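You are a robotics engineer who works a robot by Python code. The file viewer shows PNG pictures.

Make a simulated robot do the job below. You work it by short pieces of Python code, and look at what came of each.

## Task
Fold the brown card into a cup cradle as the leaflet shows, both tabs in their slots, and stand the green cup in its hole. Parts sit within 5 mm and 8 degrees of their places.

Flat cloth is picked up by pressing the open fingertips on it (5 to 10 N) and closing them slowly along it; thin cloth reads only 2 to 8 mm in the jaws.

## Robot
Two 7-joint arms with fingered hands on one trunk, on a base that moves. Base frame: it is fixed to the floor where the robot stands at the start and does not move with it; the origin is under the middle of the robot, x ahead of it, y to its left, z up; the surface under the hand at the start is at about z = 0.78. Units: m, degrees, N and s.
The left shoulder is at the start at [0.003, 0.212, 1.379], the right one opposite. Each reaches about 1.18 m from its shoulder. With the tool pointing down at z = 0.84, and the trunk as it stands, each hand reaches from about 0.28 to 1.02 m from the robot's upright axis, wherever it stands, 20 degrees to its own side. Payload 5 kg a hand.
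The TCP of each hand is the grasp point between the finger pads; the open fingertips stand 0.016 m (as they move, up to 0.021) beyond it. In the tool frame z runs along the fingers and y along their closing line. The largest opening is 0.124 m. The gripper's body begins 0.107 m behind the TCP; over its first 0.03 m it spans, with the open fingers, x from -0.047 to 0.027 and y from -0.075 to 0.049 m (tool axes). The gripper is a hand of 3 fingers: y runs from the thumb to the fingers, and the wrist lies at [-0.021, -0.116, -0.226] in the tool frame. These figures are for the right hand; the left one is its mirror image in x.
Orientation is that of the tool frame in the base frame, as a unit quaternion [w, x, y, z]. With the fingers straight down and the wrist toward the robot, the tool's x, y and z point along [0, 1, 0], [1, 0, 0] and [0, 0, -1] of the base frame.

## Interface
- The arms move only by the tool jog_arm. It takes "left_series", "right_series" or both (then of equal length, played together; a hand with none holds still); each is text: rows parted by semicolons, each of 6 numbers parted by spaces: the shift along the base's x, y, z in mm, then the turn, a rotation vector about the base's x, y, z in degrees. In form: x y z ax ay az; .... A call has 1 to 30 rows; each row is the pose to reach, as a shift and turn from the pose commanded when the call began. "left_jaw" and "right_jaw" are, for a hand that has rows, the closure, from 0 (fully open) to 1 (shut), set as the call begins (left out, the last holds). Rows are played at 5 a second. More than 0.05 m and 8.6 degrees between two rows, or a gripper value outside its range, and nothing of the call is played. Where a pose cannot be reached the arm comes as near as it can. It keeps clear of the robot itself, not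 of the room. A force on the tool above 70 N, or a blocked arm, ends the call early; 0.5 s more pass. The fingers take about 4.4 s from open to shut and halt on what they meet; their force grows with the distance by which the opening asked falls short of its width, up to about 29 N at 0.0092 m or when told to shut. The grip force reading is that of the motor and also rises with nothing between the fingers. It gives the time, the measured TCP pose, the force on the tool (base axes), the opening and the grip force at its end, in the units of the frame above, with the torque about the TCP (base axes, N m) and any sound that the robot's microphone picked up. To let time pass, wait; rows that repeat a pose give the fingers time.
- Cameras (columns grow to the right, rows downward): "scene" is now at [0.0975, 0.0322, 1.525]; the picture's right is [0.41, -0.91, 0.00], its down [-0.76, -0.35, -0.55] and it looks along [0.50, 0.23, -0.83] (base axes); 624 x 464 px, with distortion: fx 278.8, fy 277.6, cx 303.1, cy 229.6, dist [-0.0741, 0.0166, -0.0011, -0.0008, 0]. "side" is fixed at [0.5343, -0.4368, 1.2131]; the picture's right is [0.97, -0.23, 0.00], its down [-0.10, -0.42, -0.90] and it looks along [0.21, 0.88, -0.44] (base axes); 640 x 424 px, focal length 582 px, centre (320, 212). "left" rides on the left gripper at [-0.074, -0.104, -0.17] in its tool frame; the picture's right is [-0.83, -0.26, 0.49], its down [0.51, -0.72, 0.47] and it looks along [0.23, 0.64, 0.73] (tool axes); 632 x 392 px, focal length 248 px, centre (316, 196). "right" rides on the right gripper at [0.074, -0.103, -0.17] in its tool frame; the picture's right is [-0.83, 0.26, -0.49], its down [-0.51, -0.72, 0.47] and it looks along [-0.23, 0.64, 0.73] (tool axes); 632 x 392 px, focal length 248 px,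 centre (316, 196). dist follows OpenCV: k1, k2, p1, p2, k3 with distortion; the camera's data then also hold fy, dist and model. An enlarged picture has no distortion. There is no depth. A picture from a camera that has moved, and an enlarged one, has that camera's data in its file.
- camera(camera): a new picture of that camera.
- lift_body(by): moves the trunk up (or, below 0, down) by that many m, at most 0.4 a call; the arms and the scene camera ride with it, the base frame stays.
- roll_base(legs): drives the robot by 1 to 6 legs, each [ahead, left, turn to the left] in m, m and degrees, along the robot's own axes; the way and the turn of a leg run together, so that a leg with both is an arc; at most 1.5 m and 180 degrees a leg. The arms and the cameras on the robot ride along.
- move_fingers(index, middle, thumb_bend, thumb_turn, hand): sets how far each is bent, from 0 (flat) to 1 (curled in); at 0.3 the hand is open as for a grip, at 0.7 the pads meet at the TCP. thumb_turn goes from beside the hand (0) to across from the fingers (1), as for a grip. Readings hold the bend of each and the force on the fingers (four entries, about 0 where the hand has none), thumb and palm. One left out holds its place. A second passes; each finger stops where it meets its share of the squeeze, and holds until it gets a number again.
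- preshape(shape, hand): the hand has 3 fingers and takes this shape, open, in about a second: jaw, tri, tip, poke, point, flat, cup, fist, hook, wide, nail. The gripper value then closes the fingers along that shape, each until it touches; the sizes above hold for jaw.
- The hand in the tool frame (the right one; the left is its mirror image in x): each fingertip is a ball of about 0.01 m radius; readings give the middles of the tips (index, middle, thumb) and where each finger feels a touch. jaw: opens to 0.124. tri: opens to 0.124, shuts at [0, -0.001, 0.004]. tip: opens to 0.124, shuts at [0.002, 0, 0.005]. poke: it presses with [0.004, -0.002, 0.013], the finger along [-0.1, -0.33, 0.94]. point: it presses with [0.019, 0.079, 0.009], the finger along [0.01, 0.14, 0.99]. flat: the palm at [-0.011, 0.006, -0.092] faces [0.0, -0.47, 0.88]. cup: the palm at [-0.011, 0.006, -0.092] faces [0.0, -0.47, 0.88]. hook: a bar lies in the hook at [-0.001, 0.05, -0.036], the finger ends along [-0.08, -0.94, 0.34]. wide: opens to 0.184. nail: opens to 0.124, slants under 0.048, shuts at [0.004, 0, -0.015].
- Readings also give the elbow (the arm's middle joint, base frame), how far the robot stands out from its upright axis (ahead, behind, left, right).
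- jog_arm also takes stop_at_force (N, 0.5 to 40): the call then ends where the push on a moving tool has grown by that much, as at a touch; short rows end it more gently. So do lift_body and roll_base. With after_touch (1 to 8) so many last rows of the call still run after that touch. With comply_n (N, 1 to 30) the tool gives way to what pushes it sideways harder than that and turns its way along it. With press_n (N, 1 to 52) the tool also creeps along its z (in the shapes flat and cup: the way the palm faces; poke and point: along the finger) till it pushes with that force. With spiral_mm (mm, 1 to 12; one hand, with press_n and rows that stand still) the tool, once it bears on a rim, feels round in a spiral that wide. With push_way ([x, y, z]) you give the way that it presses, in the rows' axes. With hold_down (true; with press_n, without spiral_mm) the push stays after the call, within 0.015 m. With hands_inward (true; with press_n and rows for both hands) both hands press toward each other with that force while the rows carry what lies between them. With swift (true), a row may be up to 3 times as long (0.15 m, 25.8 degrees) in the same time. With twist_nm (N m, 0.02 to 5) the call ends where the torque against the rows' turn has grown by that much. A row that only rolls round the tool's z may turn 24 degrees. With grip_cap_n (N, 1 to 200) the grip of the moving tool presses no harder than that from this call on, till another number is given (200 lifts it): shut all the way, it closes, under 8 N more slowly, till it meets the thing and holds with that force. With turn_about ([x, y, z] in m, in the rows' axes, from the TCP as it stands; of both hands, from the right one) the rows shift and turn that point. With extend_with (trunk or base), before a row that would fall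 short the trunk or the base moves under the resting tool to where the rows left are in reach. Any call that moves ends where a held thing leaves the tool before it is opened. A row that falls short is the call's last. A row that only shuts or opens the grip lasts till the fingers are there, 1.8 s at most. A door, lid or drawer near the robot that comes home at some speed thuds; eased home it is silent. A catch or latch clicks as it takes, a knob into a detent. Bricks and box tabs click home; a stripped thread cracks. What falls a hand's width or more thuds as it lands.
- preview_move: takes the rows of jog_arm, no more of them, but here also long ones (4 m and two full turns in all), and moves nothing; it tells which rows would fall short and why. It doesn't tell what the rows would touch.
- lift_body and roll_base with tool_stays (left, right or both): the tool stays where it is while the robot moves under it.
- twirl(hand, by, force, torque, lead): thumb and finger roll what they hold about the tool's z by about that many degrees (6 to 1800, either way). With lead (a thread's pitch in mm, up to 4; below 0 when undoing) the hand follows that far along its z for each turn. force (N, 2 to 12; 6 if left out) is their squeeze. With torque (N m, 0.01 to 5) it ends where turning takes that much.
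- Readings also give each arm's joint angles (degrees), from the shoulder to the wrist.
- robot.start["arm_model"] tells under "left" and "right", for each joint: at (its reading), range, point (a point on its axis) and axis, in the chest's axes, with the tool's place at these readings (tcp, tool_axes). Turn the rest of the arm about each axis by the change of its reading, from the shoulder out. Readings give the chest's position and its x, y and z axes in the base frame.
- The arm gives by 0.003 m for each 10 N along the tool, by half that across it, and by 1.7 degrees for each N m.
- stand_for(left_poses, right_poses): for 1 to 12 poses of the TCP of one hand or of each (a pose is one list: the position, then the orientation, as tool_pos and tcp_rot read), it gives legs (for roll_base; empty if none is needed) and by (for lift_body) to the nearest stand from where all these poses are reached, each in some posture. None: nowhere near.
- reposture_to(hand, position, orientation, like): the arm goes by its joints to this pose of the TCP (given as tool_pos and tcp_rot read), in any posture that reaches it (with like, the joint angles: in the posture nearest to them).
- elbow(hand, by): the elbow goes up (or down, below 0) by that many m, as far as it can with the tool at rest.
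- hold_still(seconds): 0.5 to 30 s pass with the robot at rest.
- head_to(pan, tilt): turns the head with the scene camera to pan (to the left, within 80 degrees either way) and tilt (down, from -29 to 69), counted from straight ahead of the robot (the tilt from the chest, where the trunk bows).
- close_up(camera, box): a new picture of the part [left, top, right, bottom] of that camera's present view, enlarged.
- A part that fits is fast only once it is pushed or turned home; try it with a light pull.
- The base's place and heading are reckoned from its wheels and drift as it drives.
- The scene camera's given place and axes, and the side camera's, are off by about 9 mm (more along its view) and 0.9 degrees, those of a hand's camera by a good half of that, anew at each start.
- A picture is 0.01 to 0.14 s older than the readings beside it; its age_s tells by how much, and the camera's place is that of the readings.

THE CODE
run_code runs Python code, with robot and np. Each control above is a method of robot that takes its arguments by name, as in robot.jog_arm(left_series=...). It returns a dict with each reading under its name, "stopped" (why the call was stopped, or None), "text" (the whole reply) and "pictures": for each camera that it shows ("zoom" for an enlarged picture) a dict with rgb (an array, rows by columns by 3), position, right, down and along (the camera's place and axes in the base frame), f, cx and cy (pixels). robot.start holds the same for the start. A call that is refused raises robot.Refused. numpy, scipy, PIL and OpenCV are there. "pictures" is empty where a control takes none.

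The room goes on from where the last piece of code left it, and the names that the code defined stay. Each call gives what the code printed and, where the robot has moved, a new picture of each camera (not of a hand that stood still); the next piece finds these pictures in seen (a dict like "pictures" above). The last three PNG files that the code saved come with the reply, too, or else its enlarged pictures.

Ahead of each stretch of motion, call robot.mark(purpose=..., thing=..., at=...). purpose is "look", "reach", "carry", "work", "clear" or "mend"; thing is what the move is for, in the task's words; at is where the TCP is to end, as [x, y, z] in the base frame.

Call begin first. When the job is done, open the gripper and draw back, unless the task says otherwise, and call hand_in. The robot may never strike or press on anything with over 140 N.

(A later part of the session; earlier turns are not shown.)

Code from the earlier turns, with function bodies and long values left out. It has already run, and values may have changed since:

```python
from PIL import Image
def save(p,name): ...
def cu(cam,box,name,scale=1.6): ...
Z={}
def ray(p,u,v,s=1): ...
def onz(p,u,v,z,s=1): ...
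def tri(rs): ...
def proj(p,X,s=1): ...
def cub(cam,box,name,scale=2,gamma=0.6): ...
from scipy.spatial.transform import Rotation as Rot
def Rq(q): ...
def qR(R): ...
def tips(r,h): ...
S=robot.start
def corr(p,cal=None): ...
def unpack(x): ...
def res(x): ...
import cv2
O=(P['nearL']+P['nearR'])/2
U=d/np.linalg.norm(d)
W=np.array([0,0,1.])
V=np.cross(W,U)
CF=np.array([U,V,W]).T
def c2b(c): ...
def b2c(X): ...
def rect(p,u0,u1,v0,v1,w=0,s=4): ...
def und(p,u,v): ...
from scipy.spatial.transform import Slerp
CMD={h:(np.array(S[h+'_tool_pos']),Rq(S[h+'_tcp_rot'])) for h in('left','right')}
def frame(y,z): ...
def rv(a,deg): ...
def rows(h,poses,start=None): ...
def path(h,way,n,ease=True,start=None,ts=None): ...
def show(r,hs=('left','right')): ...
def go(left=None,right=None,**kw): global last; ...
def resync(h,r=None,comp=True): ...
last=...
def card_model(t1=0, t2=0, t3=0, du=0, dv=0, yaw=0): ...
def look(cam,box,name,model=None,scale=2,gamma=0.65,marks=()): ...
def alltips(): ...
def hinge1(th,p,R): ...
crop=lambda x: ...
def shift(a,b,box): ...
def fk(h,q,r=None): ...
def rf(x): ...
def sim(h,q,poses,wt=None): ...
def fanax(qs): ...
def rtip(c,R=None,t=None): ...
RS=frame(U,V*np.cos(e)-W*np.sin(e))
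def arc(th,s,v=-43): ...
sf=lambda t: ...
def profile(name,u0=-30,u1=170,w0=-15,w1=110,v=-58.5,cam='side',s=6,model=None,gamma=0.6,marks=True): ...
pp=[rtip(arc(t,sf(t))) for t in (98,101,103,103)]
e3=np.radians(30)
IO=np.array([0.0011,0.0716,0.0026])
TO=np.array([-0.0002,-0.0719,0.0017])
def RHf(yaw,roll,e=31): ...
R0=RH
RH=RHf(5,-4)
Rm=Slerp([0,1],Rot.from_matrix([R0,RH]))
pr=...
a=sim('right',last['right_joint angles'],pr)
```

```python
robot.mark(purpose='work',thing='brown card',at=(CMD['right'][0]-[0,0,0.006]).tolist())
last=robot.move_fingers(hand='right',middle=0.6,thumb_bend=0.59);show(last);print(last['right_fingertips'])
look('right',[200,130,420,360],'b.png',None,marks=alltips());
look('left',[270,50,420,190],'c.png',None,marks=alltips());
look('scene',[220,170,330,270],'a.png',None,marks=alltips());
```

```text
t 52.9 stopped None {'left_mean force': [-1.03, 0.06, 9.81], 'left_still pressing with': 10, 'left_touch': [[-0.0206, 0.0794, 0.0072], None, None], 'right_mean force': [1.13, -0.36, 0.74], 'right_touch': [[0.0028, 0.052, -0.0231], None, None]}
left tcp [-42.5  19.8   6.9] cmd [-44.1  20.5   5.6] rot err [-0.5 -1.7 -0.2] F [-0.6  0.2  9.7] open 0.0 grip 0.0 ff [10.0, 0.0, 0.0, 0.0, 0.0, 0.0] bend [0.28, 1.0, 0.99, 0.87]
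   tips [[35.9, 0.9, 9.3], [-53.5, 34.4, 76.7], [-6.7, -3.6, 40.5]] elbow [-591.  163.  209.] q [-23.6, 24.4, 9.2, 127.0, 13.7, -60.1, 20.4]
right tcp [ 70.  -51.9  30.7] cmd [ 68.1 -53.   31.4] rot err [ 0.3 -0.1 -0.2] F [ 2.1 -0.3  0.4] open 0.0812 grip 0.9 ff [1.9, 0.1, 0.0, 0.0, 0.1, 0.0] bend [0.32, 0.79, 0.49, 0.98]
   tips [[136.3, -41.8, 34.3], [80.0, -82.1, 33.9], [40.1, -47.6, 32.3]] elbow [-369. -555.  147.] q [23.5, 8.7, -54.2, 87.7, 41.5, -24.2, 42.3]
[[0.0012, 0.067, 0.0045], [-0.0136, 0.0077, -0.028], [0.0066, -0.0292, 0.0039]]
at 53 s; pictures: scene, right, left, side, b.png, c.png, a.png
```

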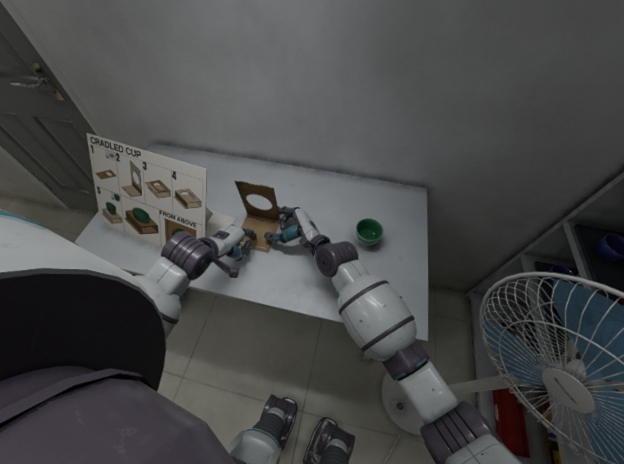

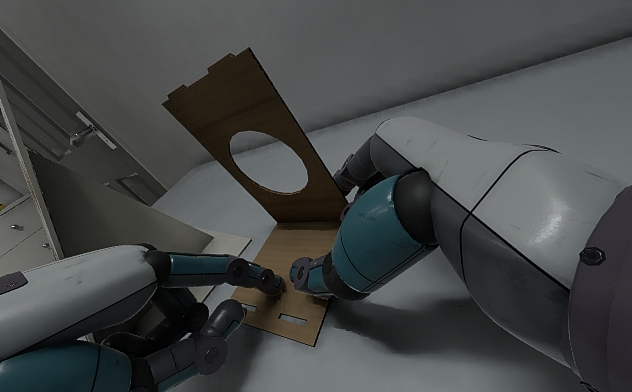

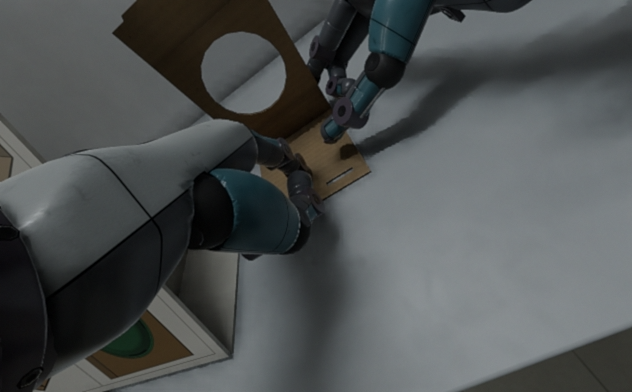

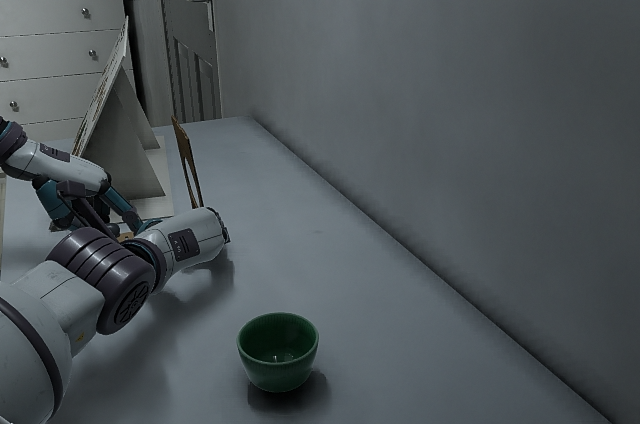

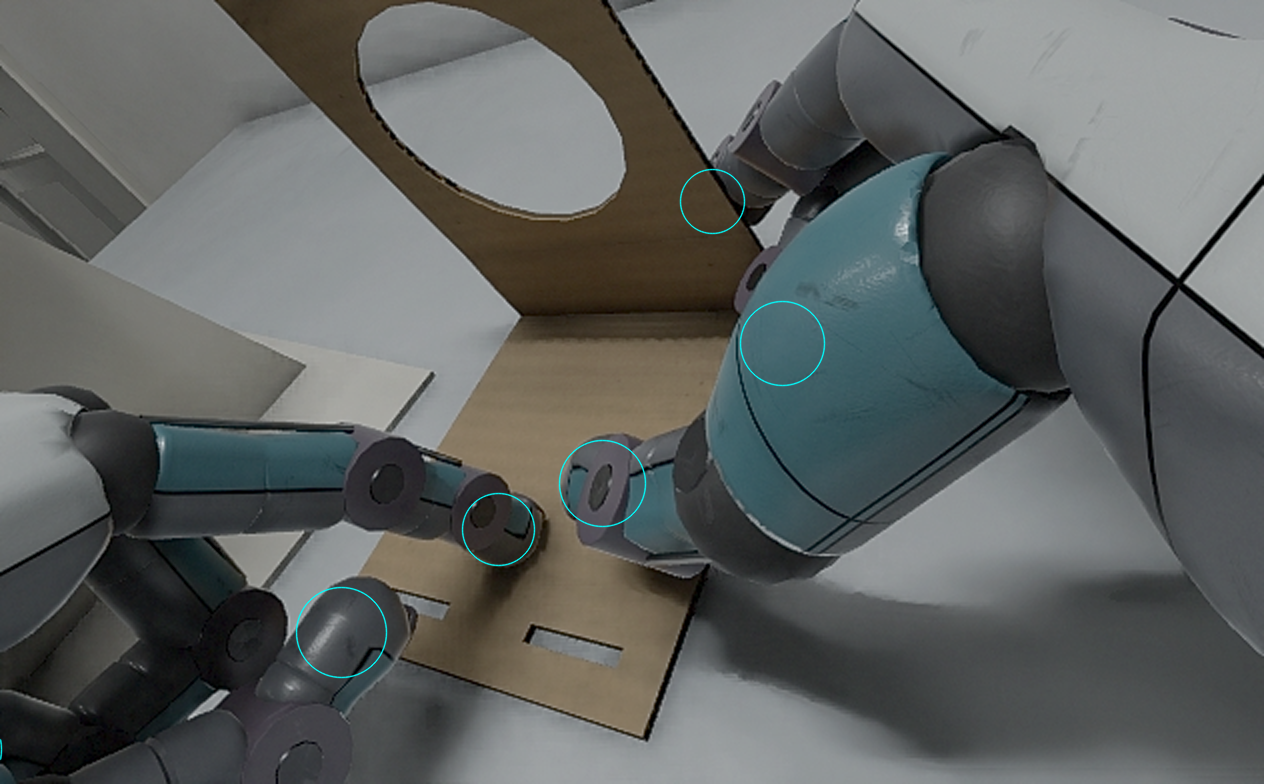

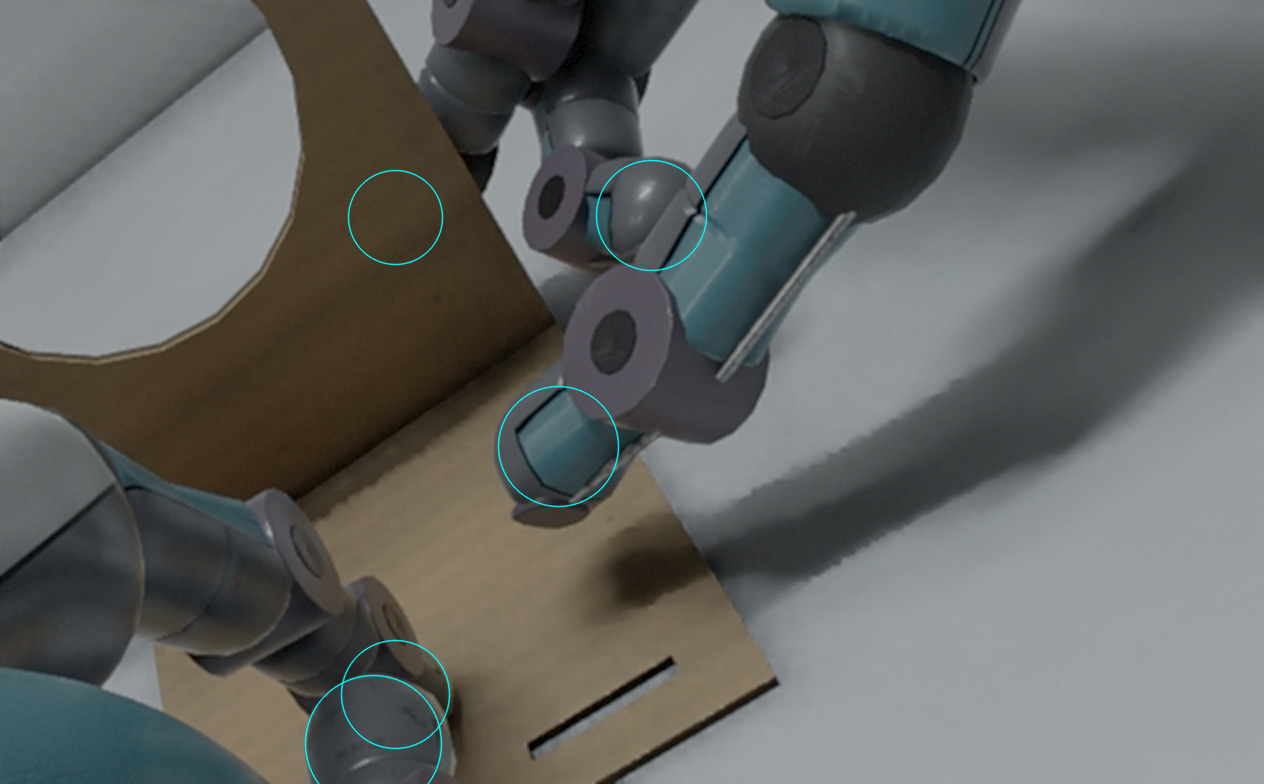

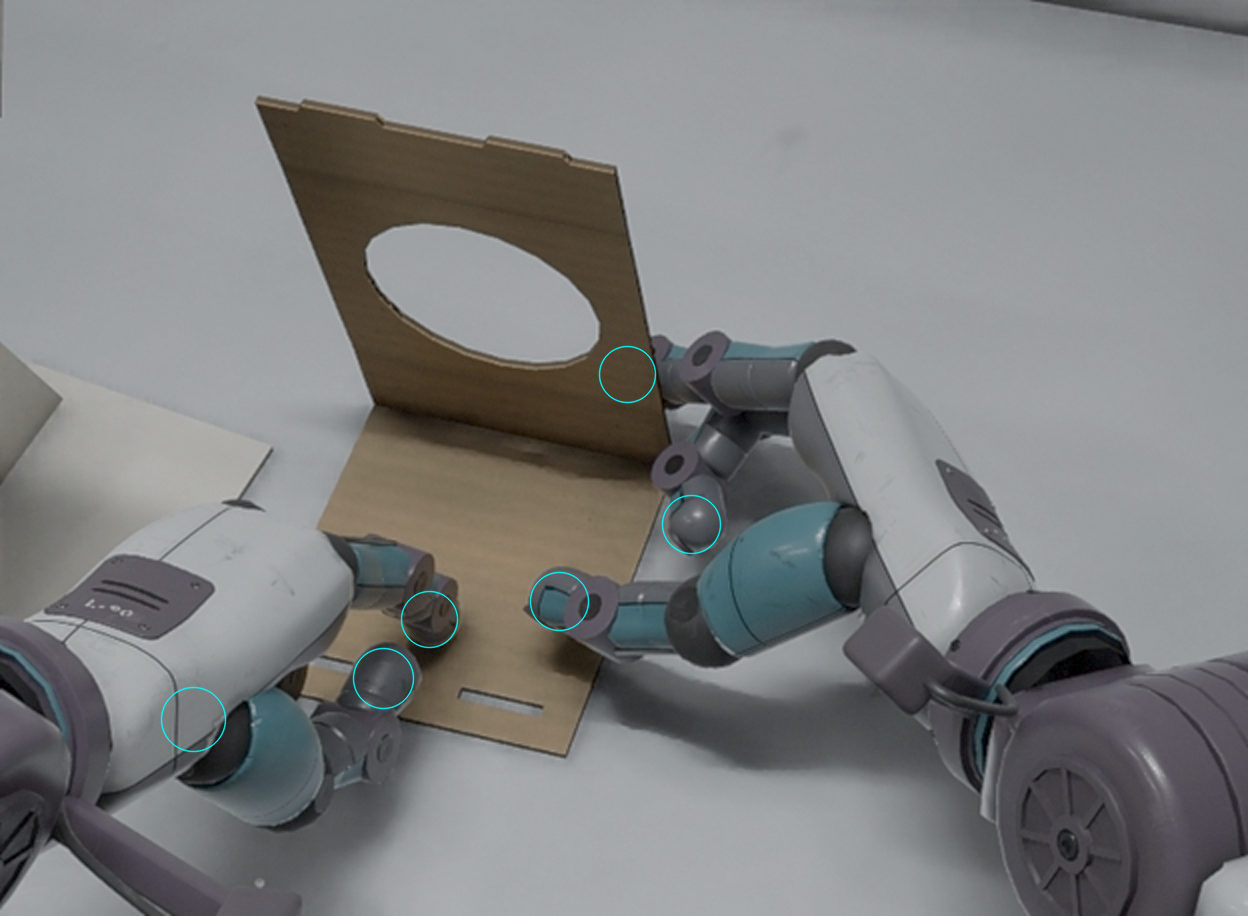

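```python
def tipsnow(h):
    t=robot.preview_move(**{h+'_series':'0 0 0 0 0 0'});return b2c(np.array(t[h+' fingertips at the last pose, as now bent (base frame)'])).round(1)
print(tipsnow('right'))
look('left',[270,50,420,190],'c.png',None,marks=alltips());
profile('a.png',40,180,-15,190,s=4,model=(97,0,0,0.7));
```

```text
[[135.4 -42.2  34.3]
 [ 79.3 -82.9  33.3]
 [ 38.8 -48.2  32.3]]
at 53 s; pictures: scene, side, c.png, a.png
```

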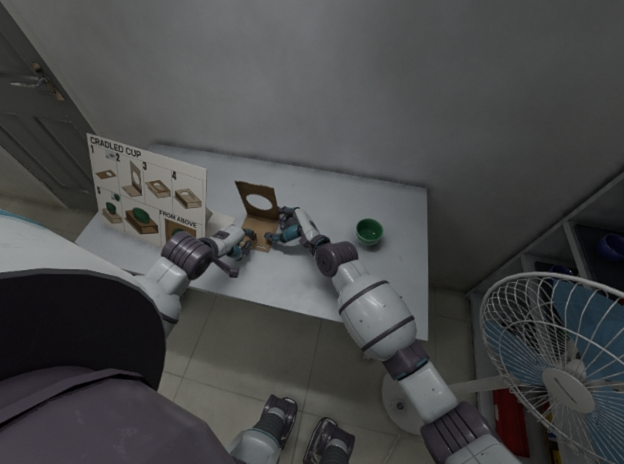

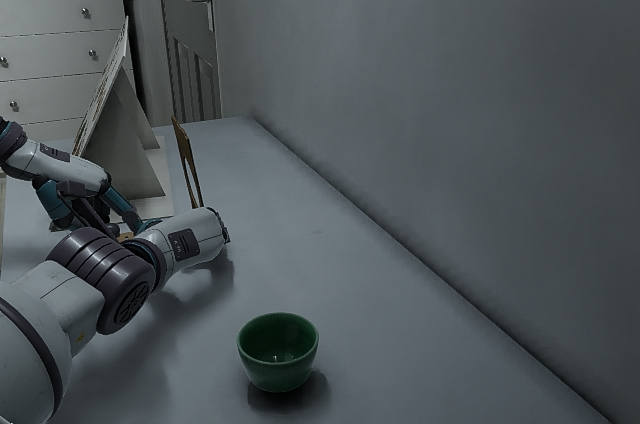

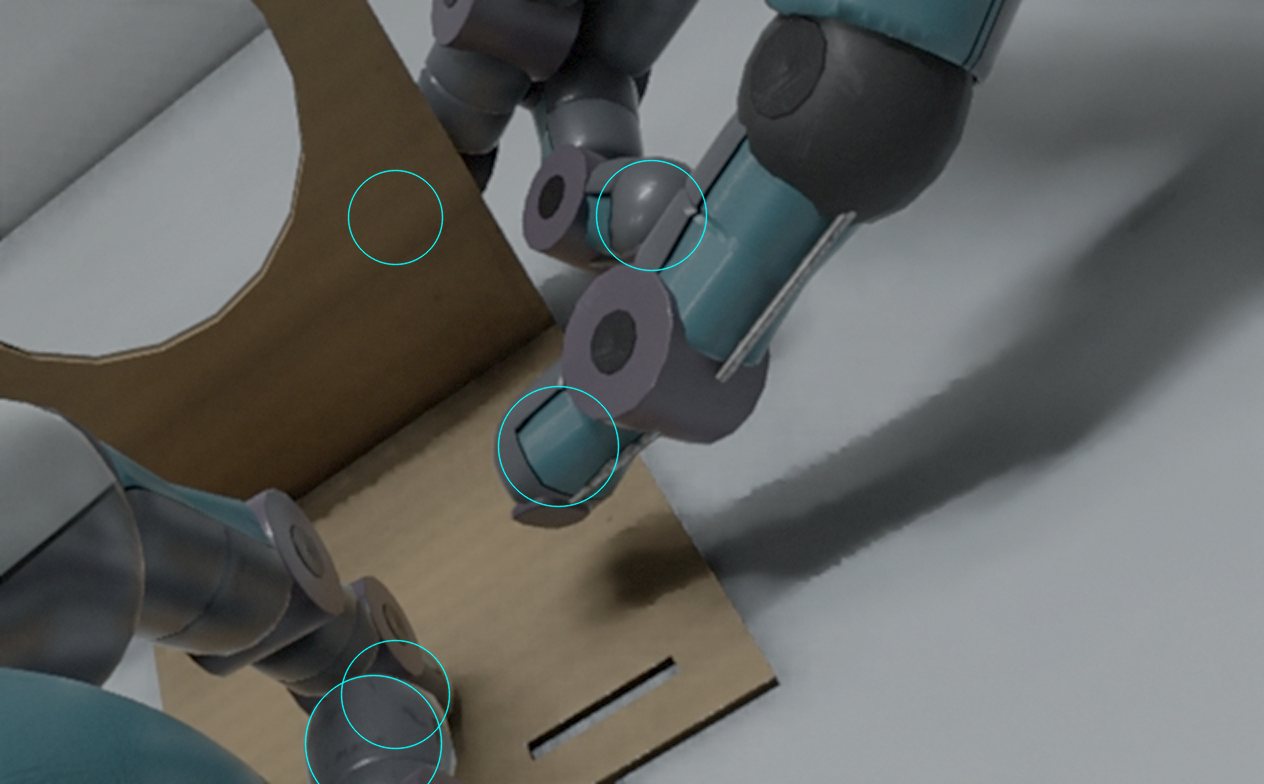

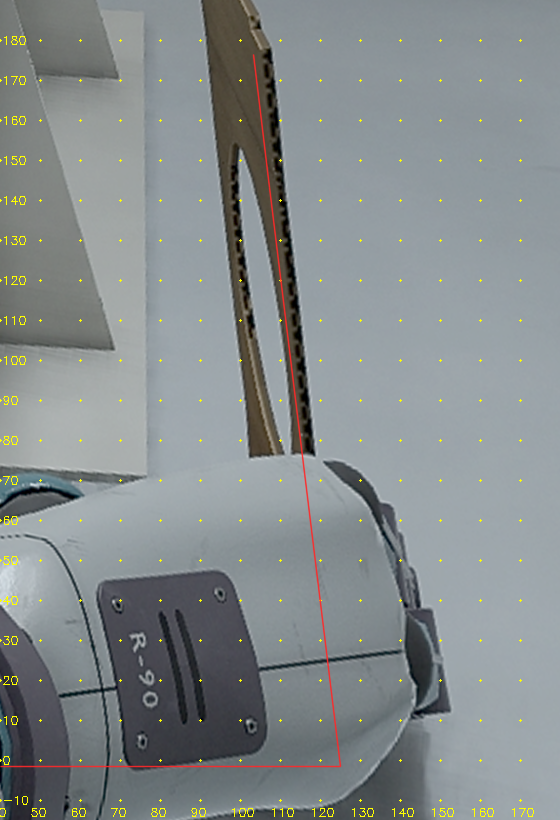

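```python
Rs=Rq(S['right_tcp_rot']);p0=np.array(S['right_tool_pos']);ph=corr(Z['side_h'])
def onx(uv,x):
    o,d=ray(ph,*uv,2);o=Rs.T@(o-p0);d=Rs.T@d;return ((o+d*(x-o[0])/d[0])*1000).round(1)
print('middle',onx((865,180),-0.022),onx((1048,432),-0.031),onx((1037,617),-0.028),onx((968,703),-0.016))
print('index',onx((872,432),0.005),onx((915,580),0.001),onx((915,658),0.0095))
print('thumb',onx((348,375),-0.012),onx((282,602),-0.013),onx((231,724),0))
pl_=look('left',[270,50,420,190],'c.png');ps_=look('scene',[220,170,330,270],'a.png')
Rn=Rq(last['right_tcp_rot']);pn=np.array(last['right_tool_pos'])
for n,a,b in[('mDIP face',(551,196),(674,464)),('iPIP face',(452,-8),(703,357)),('tIP face',(613,342),(590,607)),('tMCP face',(777,82),(683,622))]:
    X,er=tri([ray(pl_,*a,2),ray(ps_,*b,2)]);print(n,(Rn.T@(X-pn)*1000).round(1),b2c(X).round(1),np.round(er,1))
import os;os.remove('a.png');os.remove('c.png')
```

```text
middle [-22.   41.4 -96. ] [-31.   76.2 -51.6] [-28.   78.7 -15.6] [-16.   71.4   4.9]
index [  5.   56.4 -43.9] [  1.   65.7 -15.1] [ 9.5 70.5  4. ]
thumb [-12.  -49.5 -64.6] [-13.  -62.6 -24.5] [  0.  -70.7   2.6]
mDIP face [ -6.9  29.7 -19.6] [101.  -69.8  36.9] [0.1 0.1]
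iPIP face [ 14.5  56.9 -39.7] [126.4 -74.   67.5] [1. 1.]
tIP face [ 14.7 -38.7 -17.9] [ 30.6 -63.   49.6] [0.1 0.1]
tMCP face [ 18.6 -50.2 -59.6] [ 20.2 -97.9  73.4] [2.6 2.6]
at 53 s; pictures: 098_zoom.png, 099_zoom.png
```

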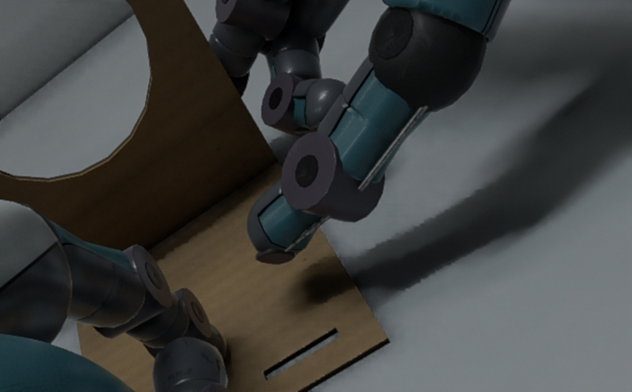

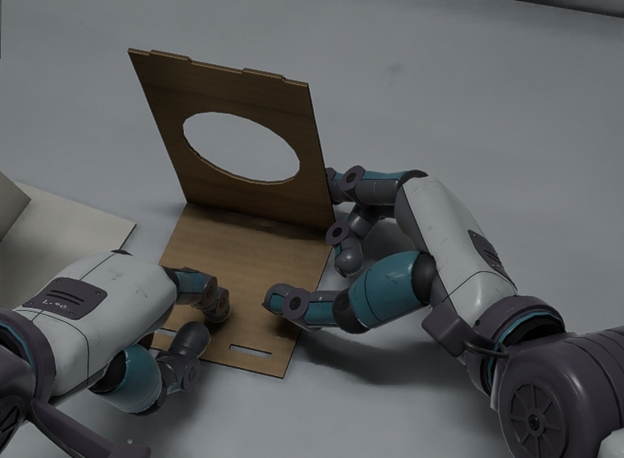

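```python
RA=RHf(0,0,30);PC=np.array([0.002,0,0.005])
robot.mark(purpose='reach',thing='brown card',at=rtip([123,-50.5,13.5],RA,PC)[0].tolist())
last=robot.preshape(shape='tip',hand='right');show(last,('right',))
c0=b2c(CMD['right'][0]+CMD['right'][1]@PC);c1=np.array([123,-50.5,13.5]);print(c0)
Rm=Slerp([0,1],Rot.from_matrix([CMD['right'][1],RA]))
pr=[]
for i in range(1,23):
    k=min(i/20,1);kw=np.clip((i-8)/13,0,1);kw=3*kw**2-2*kw**3
    pr.append(rtip([c0[0]+(c1[0]-c0[0])*k,c0[1]+(c1[1]-c0[1])*k,c0[2]+(c1[2]-c0[2])*kw],Rm(k).as_matrix(),PC))
r=go(right=pr,right_jaw=1,grip_cap_n=12);print(r['right_fingertips'])
profile('a.png',40,180,-15,190,s=4,model=(90,0,0,0.7))
look('left',[270,50,420,190],'c.png',(90,0,0,0.7,-0.6),marks=alltips());
look('scene',[220,170,330,270],'b.png',(90,0,0,0.7,-0.6),marks=alltips());
```

```text
t 53.8 stopped None {'left_still pressing with': 10, 'left_touch': [[-0.0197, 0.0799, 0.0072], None, None], 'right_touch': [[0.0059, 0.0522, -0.0175], None, None]}
right tcp [ 70.  -52.   30.5] cmd [ 68.1 -53.   31.4] rot err [ 0.2 -0.1 -0.2] F [ 1.2 -0.2  0.2] open 0.1142 grip 0.1 ff [1.0, 0.0, 0.0, 0.0, 0.0, 0.1] bend [0.31, 0.92, 0.35, 0.97]
   tips [[138.3, -42.2, 34.5], [69.4, -105.9, 47.2], [-1.1, -54.8, 24.8]] elbow [-369. -555.  147.] q [23.5, 8.7, -54.2, 87.7, 41.5, -24.2, 42.3]
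[ 67.6588 -47.7112  30.5419]
t 58.7 stopped None {'left_still pressing with': 10, 'left_touch': [[-0.02, 0.0793, 0.0073], None, None], 'right_touch': [None, None, [-0.006, -0.0411, 0.0161]], "right joints allow a turn about the tool's z of": [190.0, -10.0]}
left tcp [-41.7  19.8   5.7] cmd [-44.1  20.5   5.6] rot err [-0.5 -1.9 -0.2] F [ 0.1 -0.1 10.6] open 0.0 grip 0.0 ff [10.4, 0.1, 0.1, 0.0, 0.1, 0.0] bend [0.28, 1.0, 0.99, 0.87]
   tips [[34.5, 0.4, 7.7], [-52.9, 34.5, 75.5], [-6.0, -3.5, 39.4]] elbow [-591.  163.  204.] q [-23.6, 24.4, 9.2, 126.9, 13.7, -60.0, 20.4]
right tcp [124.2 -54.9  14.4] cmd [123.  -55.8  14.3] rot err [0.2 0.3 0.4] F [0.7 0.4 2.5] open 0.0871 grip 10.9 ff [0.1, 0.0, 0.0, 0.0, 1.7, 0.0] bend [0.34, 0.93, 0.49, 1.0]
   tips [[187.0, -49.0, 11.8], [121.0, -110.6, 31.1], [86.6, -50.7, 14.6]] elbow [-341. -530.  154.] q [26.2, 4.8, -51.9, 79.6, 41.9, -24.4, 45.2]
[[0.0007, 0.0628, 0.0059], [-0.0133, -0.0036, -0.0566], [0.0022, -0.0376, 0.0038]]
at 59 s; pictures: scene, right, left, side, a.png, c.png, b.png
```

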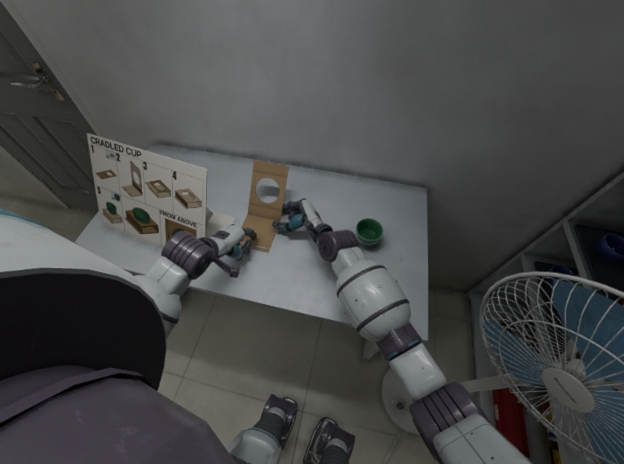

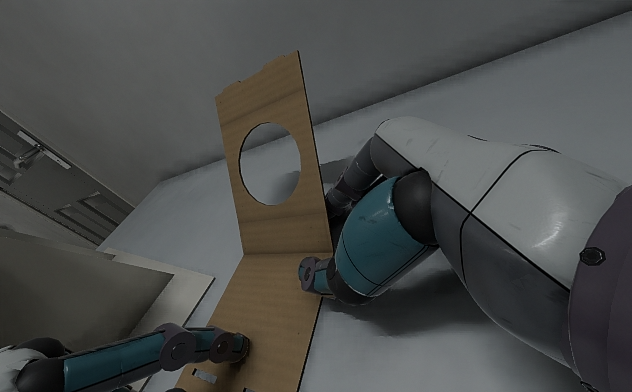

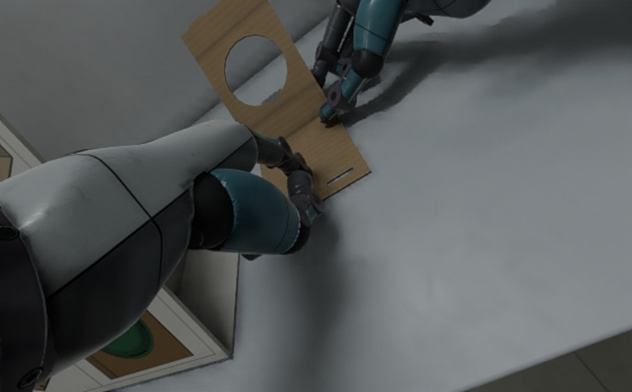

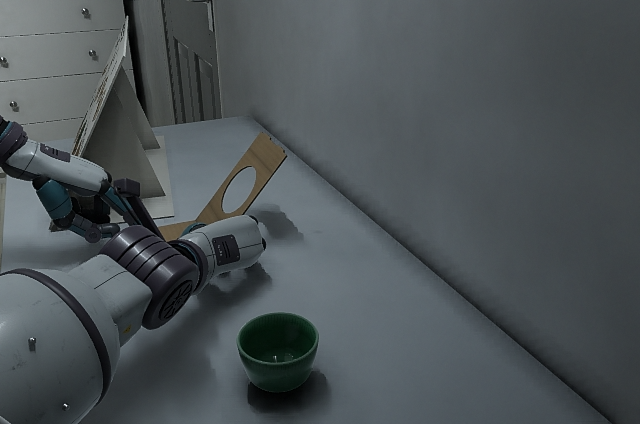

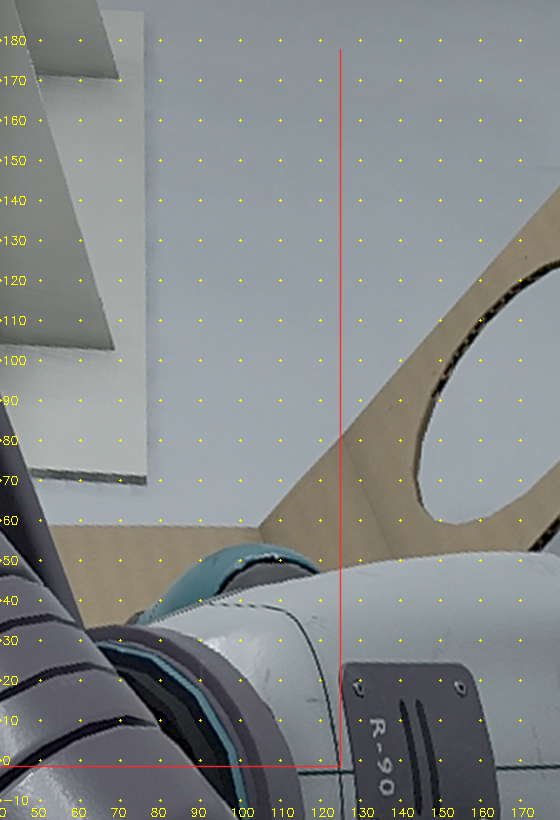

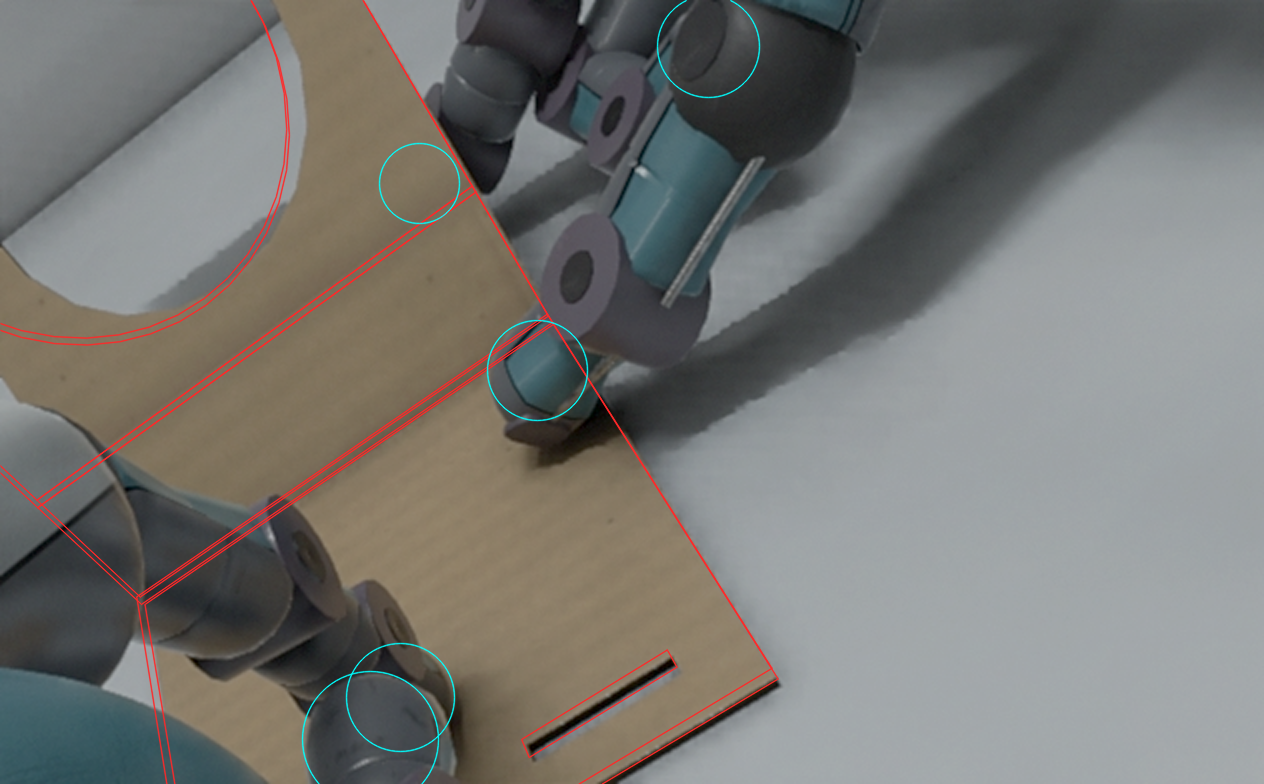

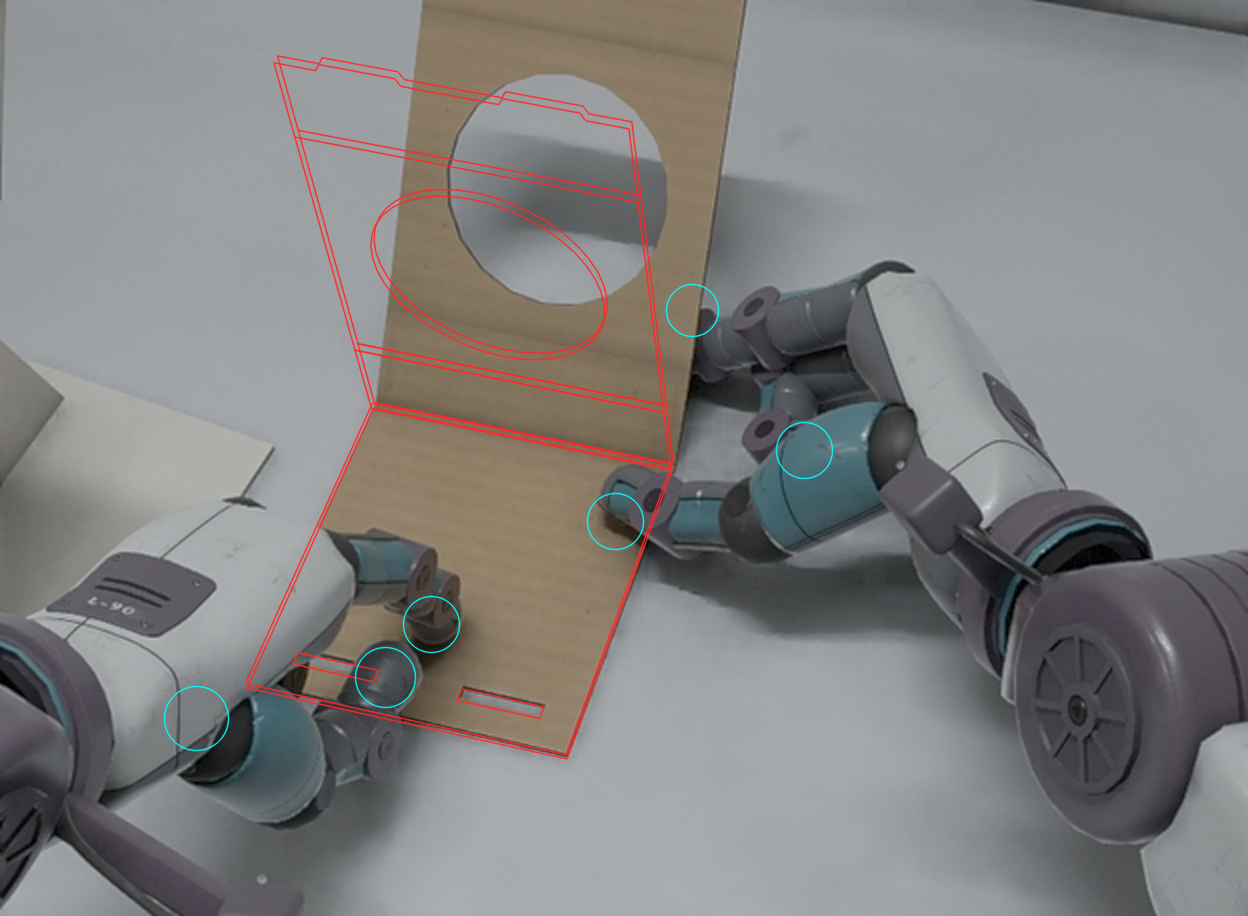

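```python
print(tipsnow('right'))
look('left',[270,50,420,190],'c.png',None);
look('scene',[220,170,330,270],'b.png',(90,0,0,0.7,-0.6));
print(tipsnow('right'))
```

```text
[[ 154.4  -49.7   12.3]
 [ 120.1 -110.6   30.3]
 [ 105.6  -50.    13.3]]
[[ 147.2  -50.4   12.3]
 [ 120.1 -110.6   30.3]
 [ 111.7  -50.1   13.3]]
at 62 s; pictures: scene, right, side, c.png, b.png
```

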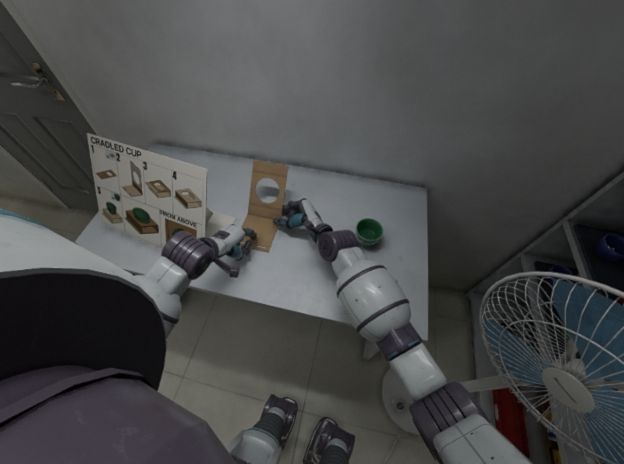

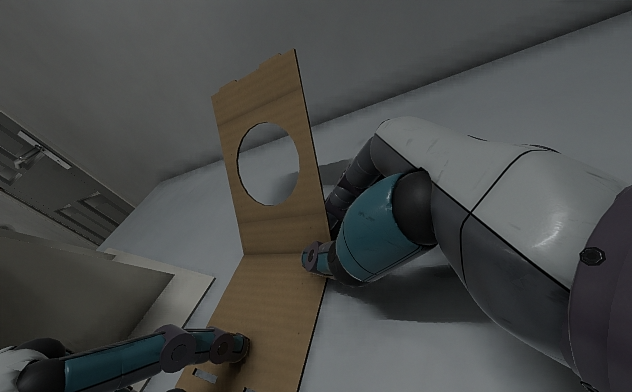

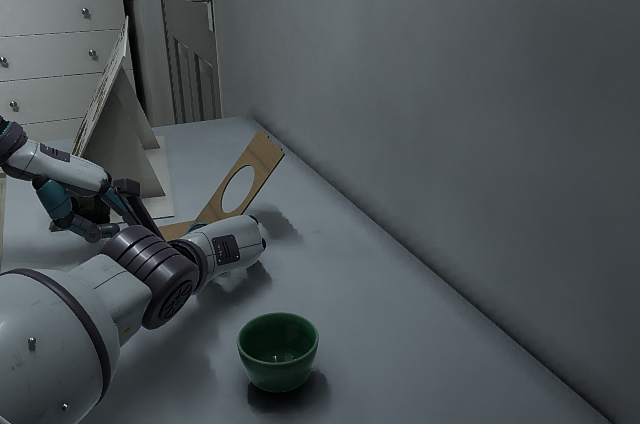

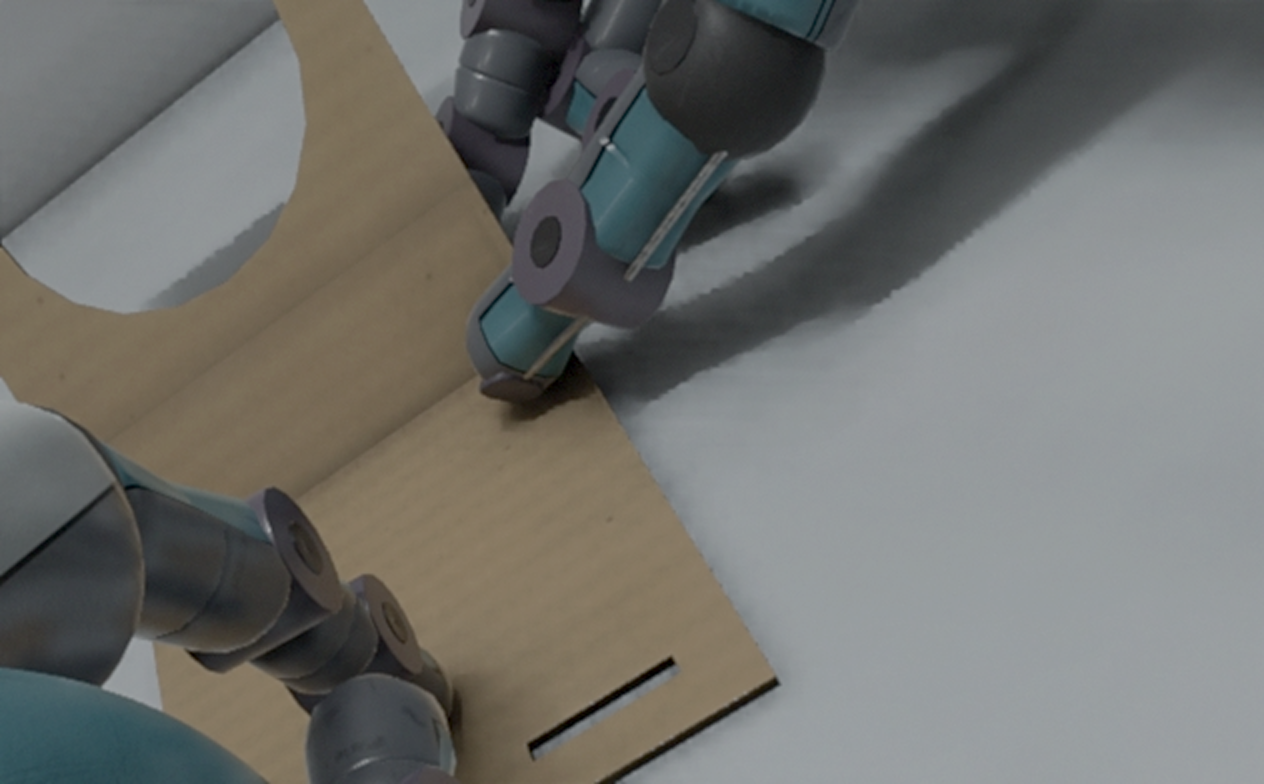

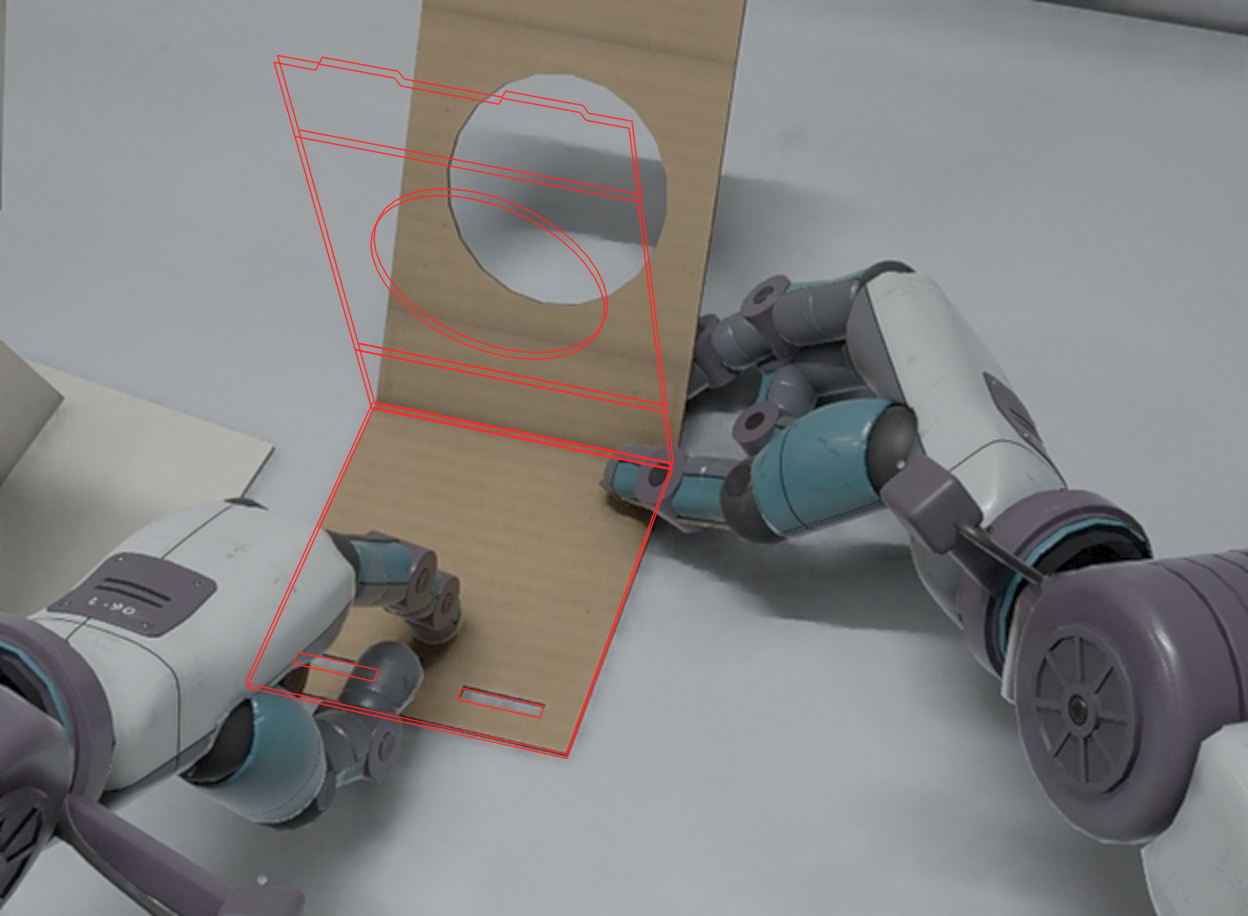

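```python
last=robot.hold_still(seconds=1.5);show(last);print(last['right_fingertips'])
profile('a.png',40,240,-15,190,s=4,model=(90,0,0,0.7))
look('left',[270,50,420,190],'c.png',None,marks=alltips());
look('scene',[220,170,330,270],'b.png',(90,0,0,0.7,-0.6),marks=alltips());
```

```text
t 63.6 stopped None {'left_mean force': [-1.25, -0.24, 10.29], 'left_still pressing with': 10, 'left_touch': [[-0.0205, 0.0811, 0.008], None, None], 'right_mean force': [-0.23, 0.18, 1.31], 'right_touch': [[0.0062, 0.0109, 0.0024], None, [-0.0032, 0.002, 0.0061]]}
left tcp [-42.2  20.    5.2] cmd [-44.1  20.5   5.6] rot err [-0.6 -1.7 -0.2] F [-0.8  0.   9.3] open 0.0 grip 0.1 ff [8.8, 0.1, 0.0, 0.0, 0.0, 0.0] bend [0.28, 1.0, 0.99, 0.87]
   tips [[35.3, 0.3, 8.5], [-53.0, 34.7, 75.0], [-6.3, -3.3, 38.8]] elbow [-589.  165.  206.] q [-23.6, 24.4, 9.2, 126.9, 13.7, -60.1, 20.3]
right tcp [124.3 -54.5  14.4] cmd [123.  -55.8  14.3] rot err [-0.1  0.1  0.2] F [-1.2  0.5  0.9] open 0.0115 grip 5.4 ff [2.2, 0.0, 0.1, 0.1, 3.1, 0.0] bend [0.65, 1.0, 0.71, 1.0]
   tips [[141.8, -49.5, 13.6], [121.2, -120.6, 38.4], [119.4, -51.9, 15.7]] elbow [-341. -530.  154.] q [26.2, 4.8, -51.9, 79.6, 41.8, -24.3, 45.1]
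[[0.0018, 0.0175, 0.0047], [-0.0125, -0.0034, -0.0692], [0.0024, -0.0049, 0.0016]]
at 64 s; pictures: scene, right, left, side, a.png, c.png, b.png
```

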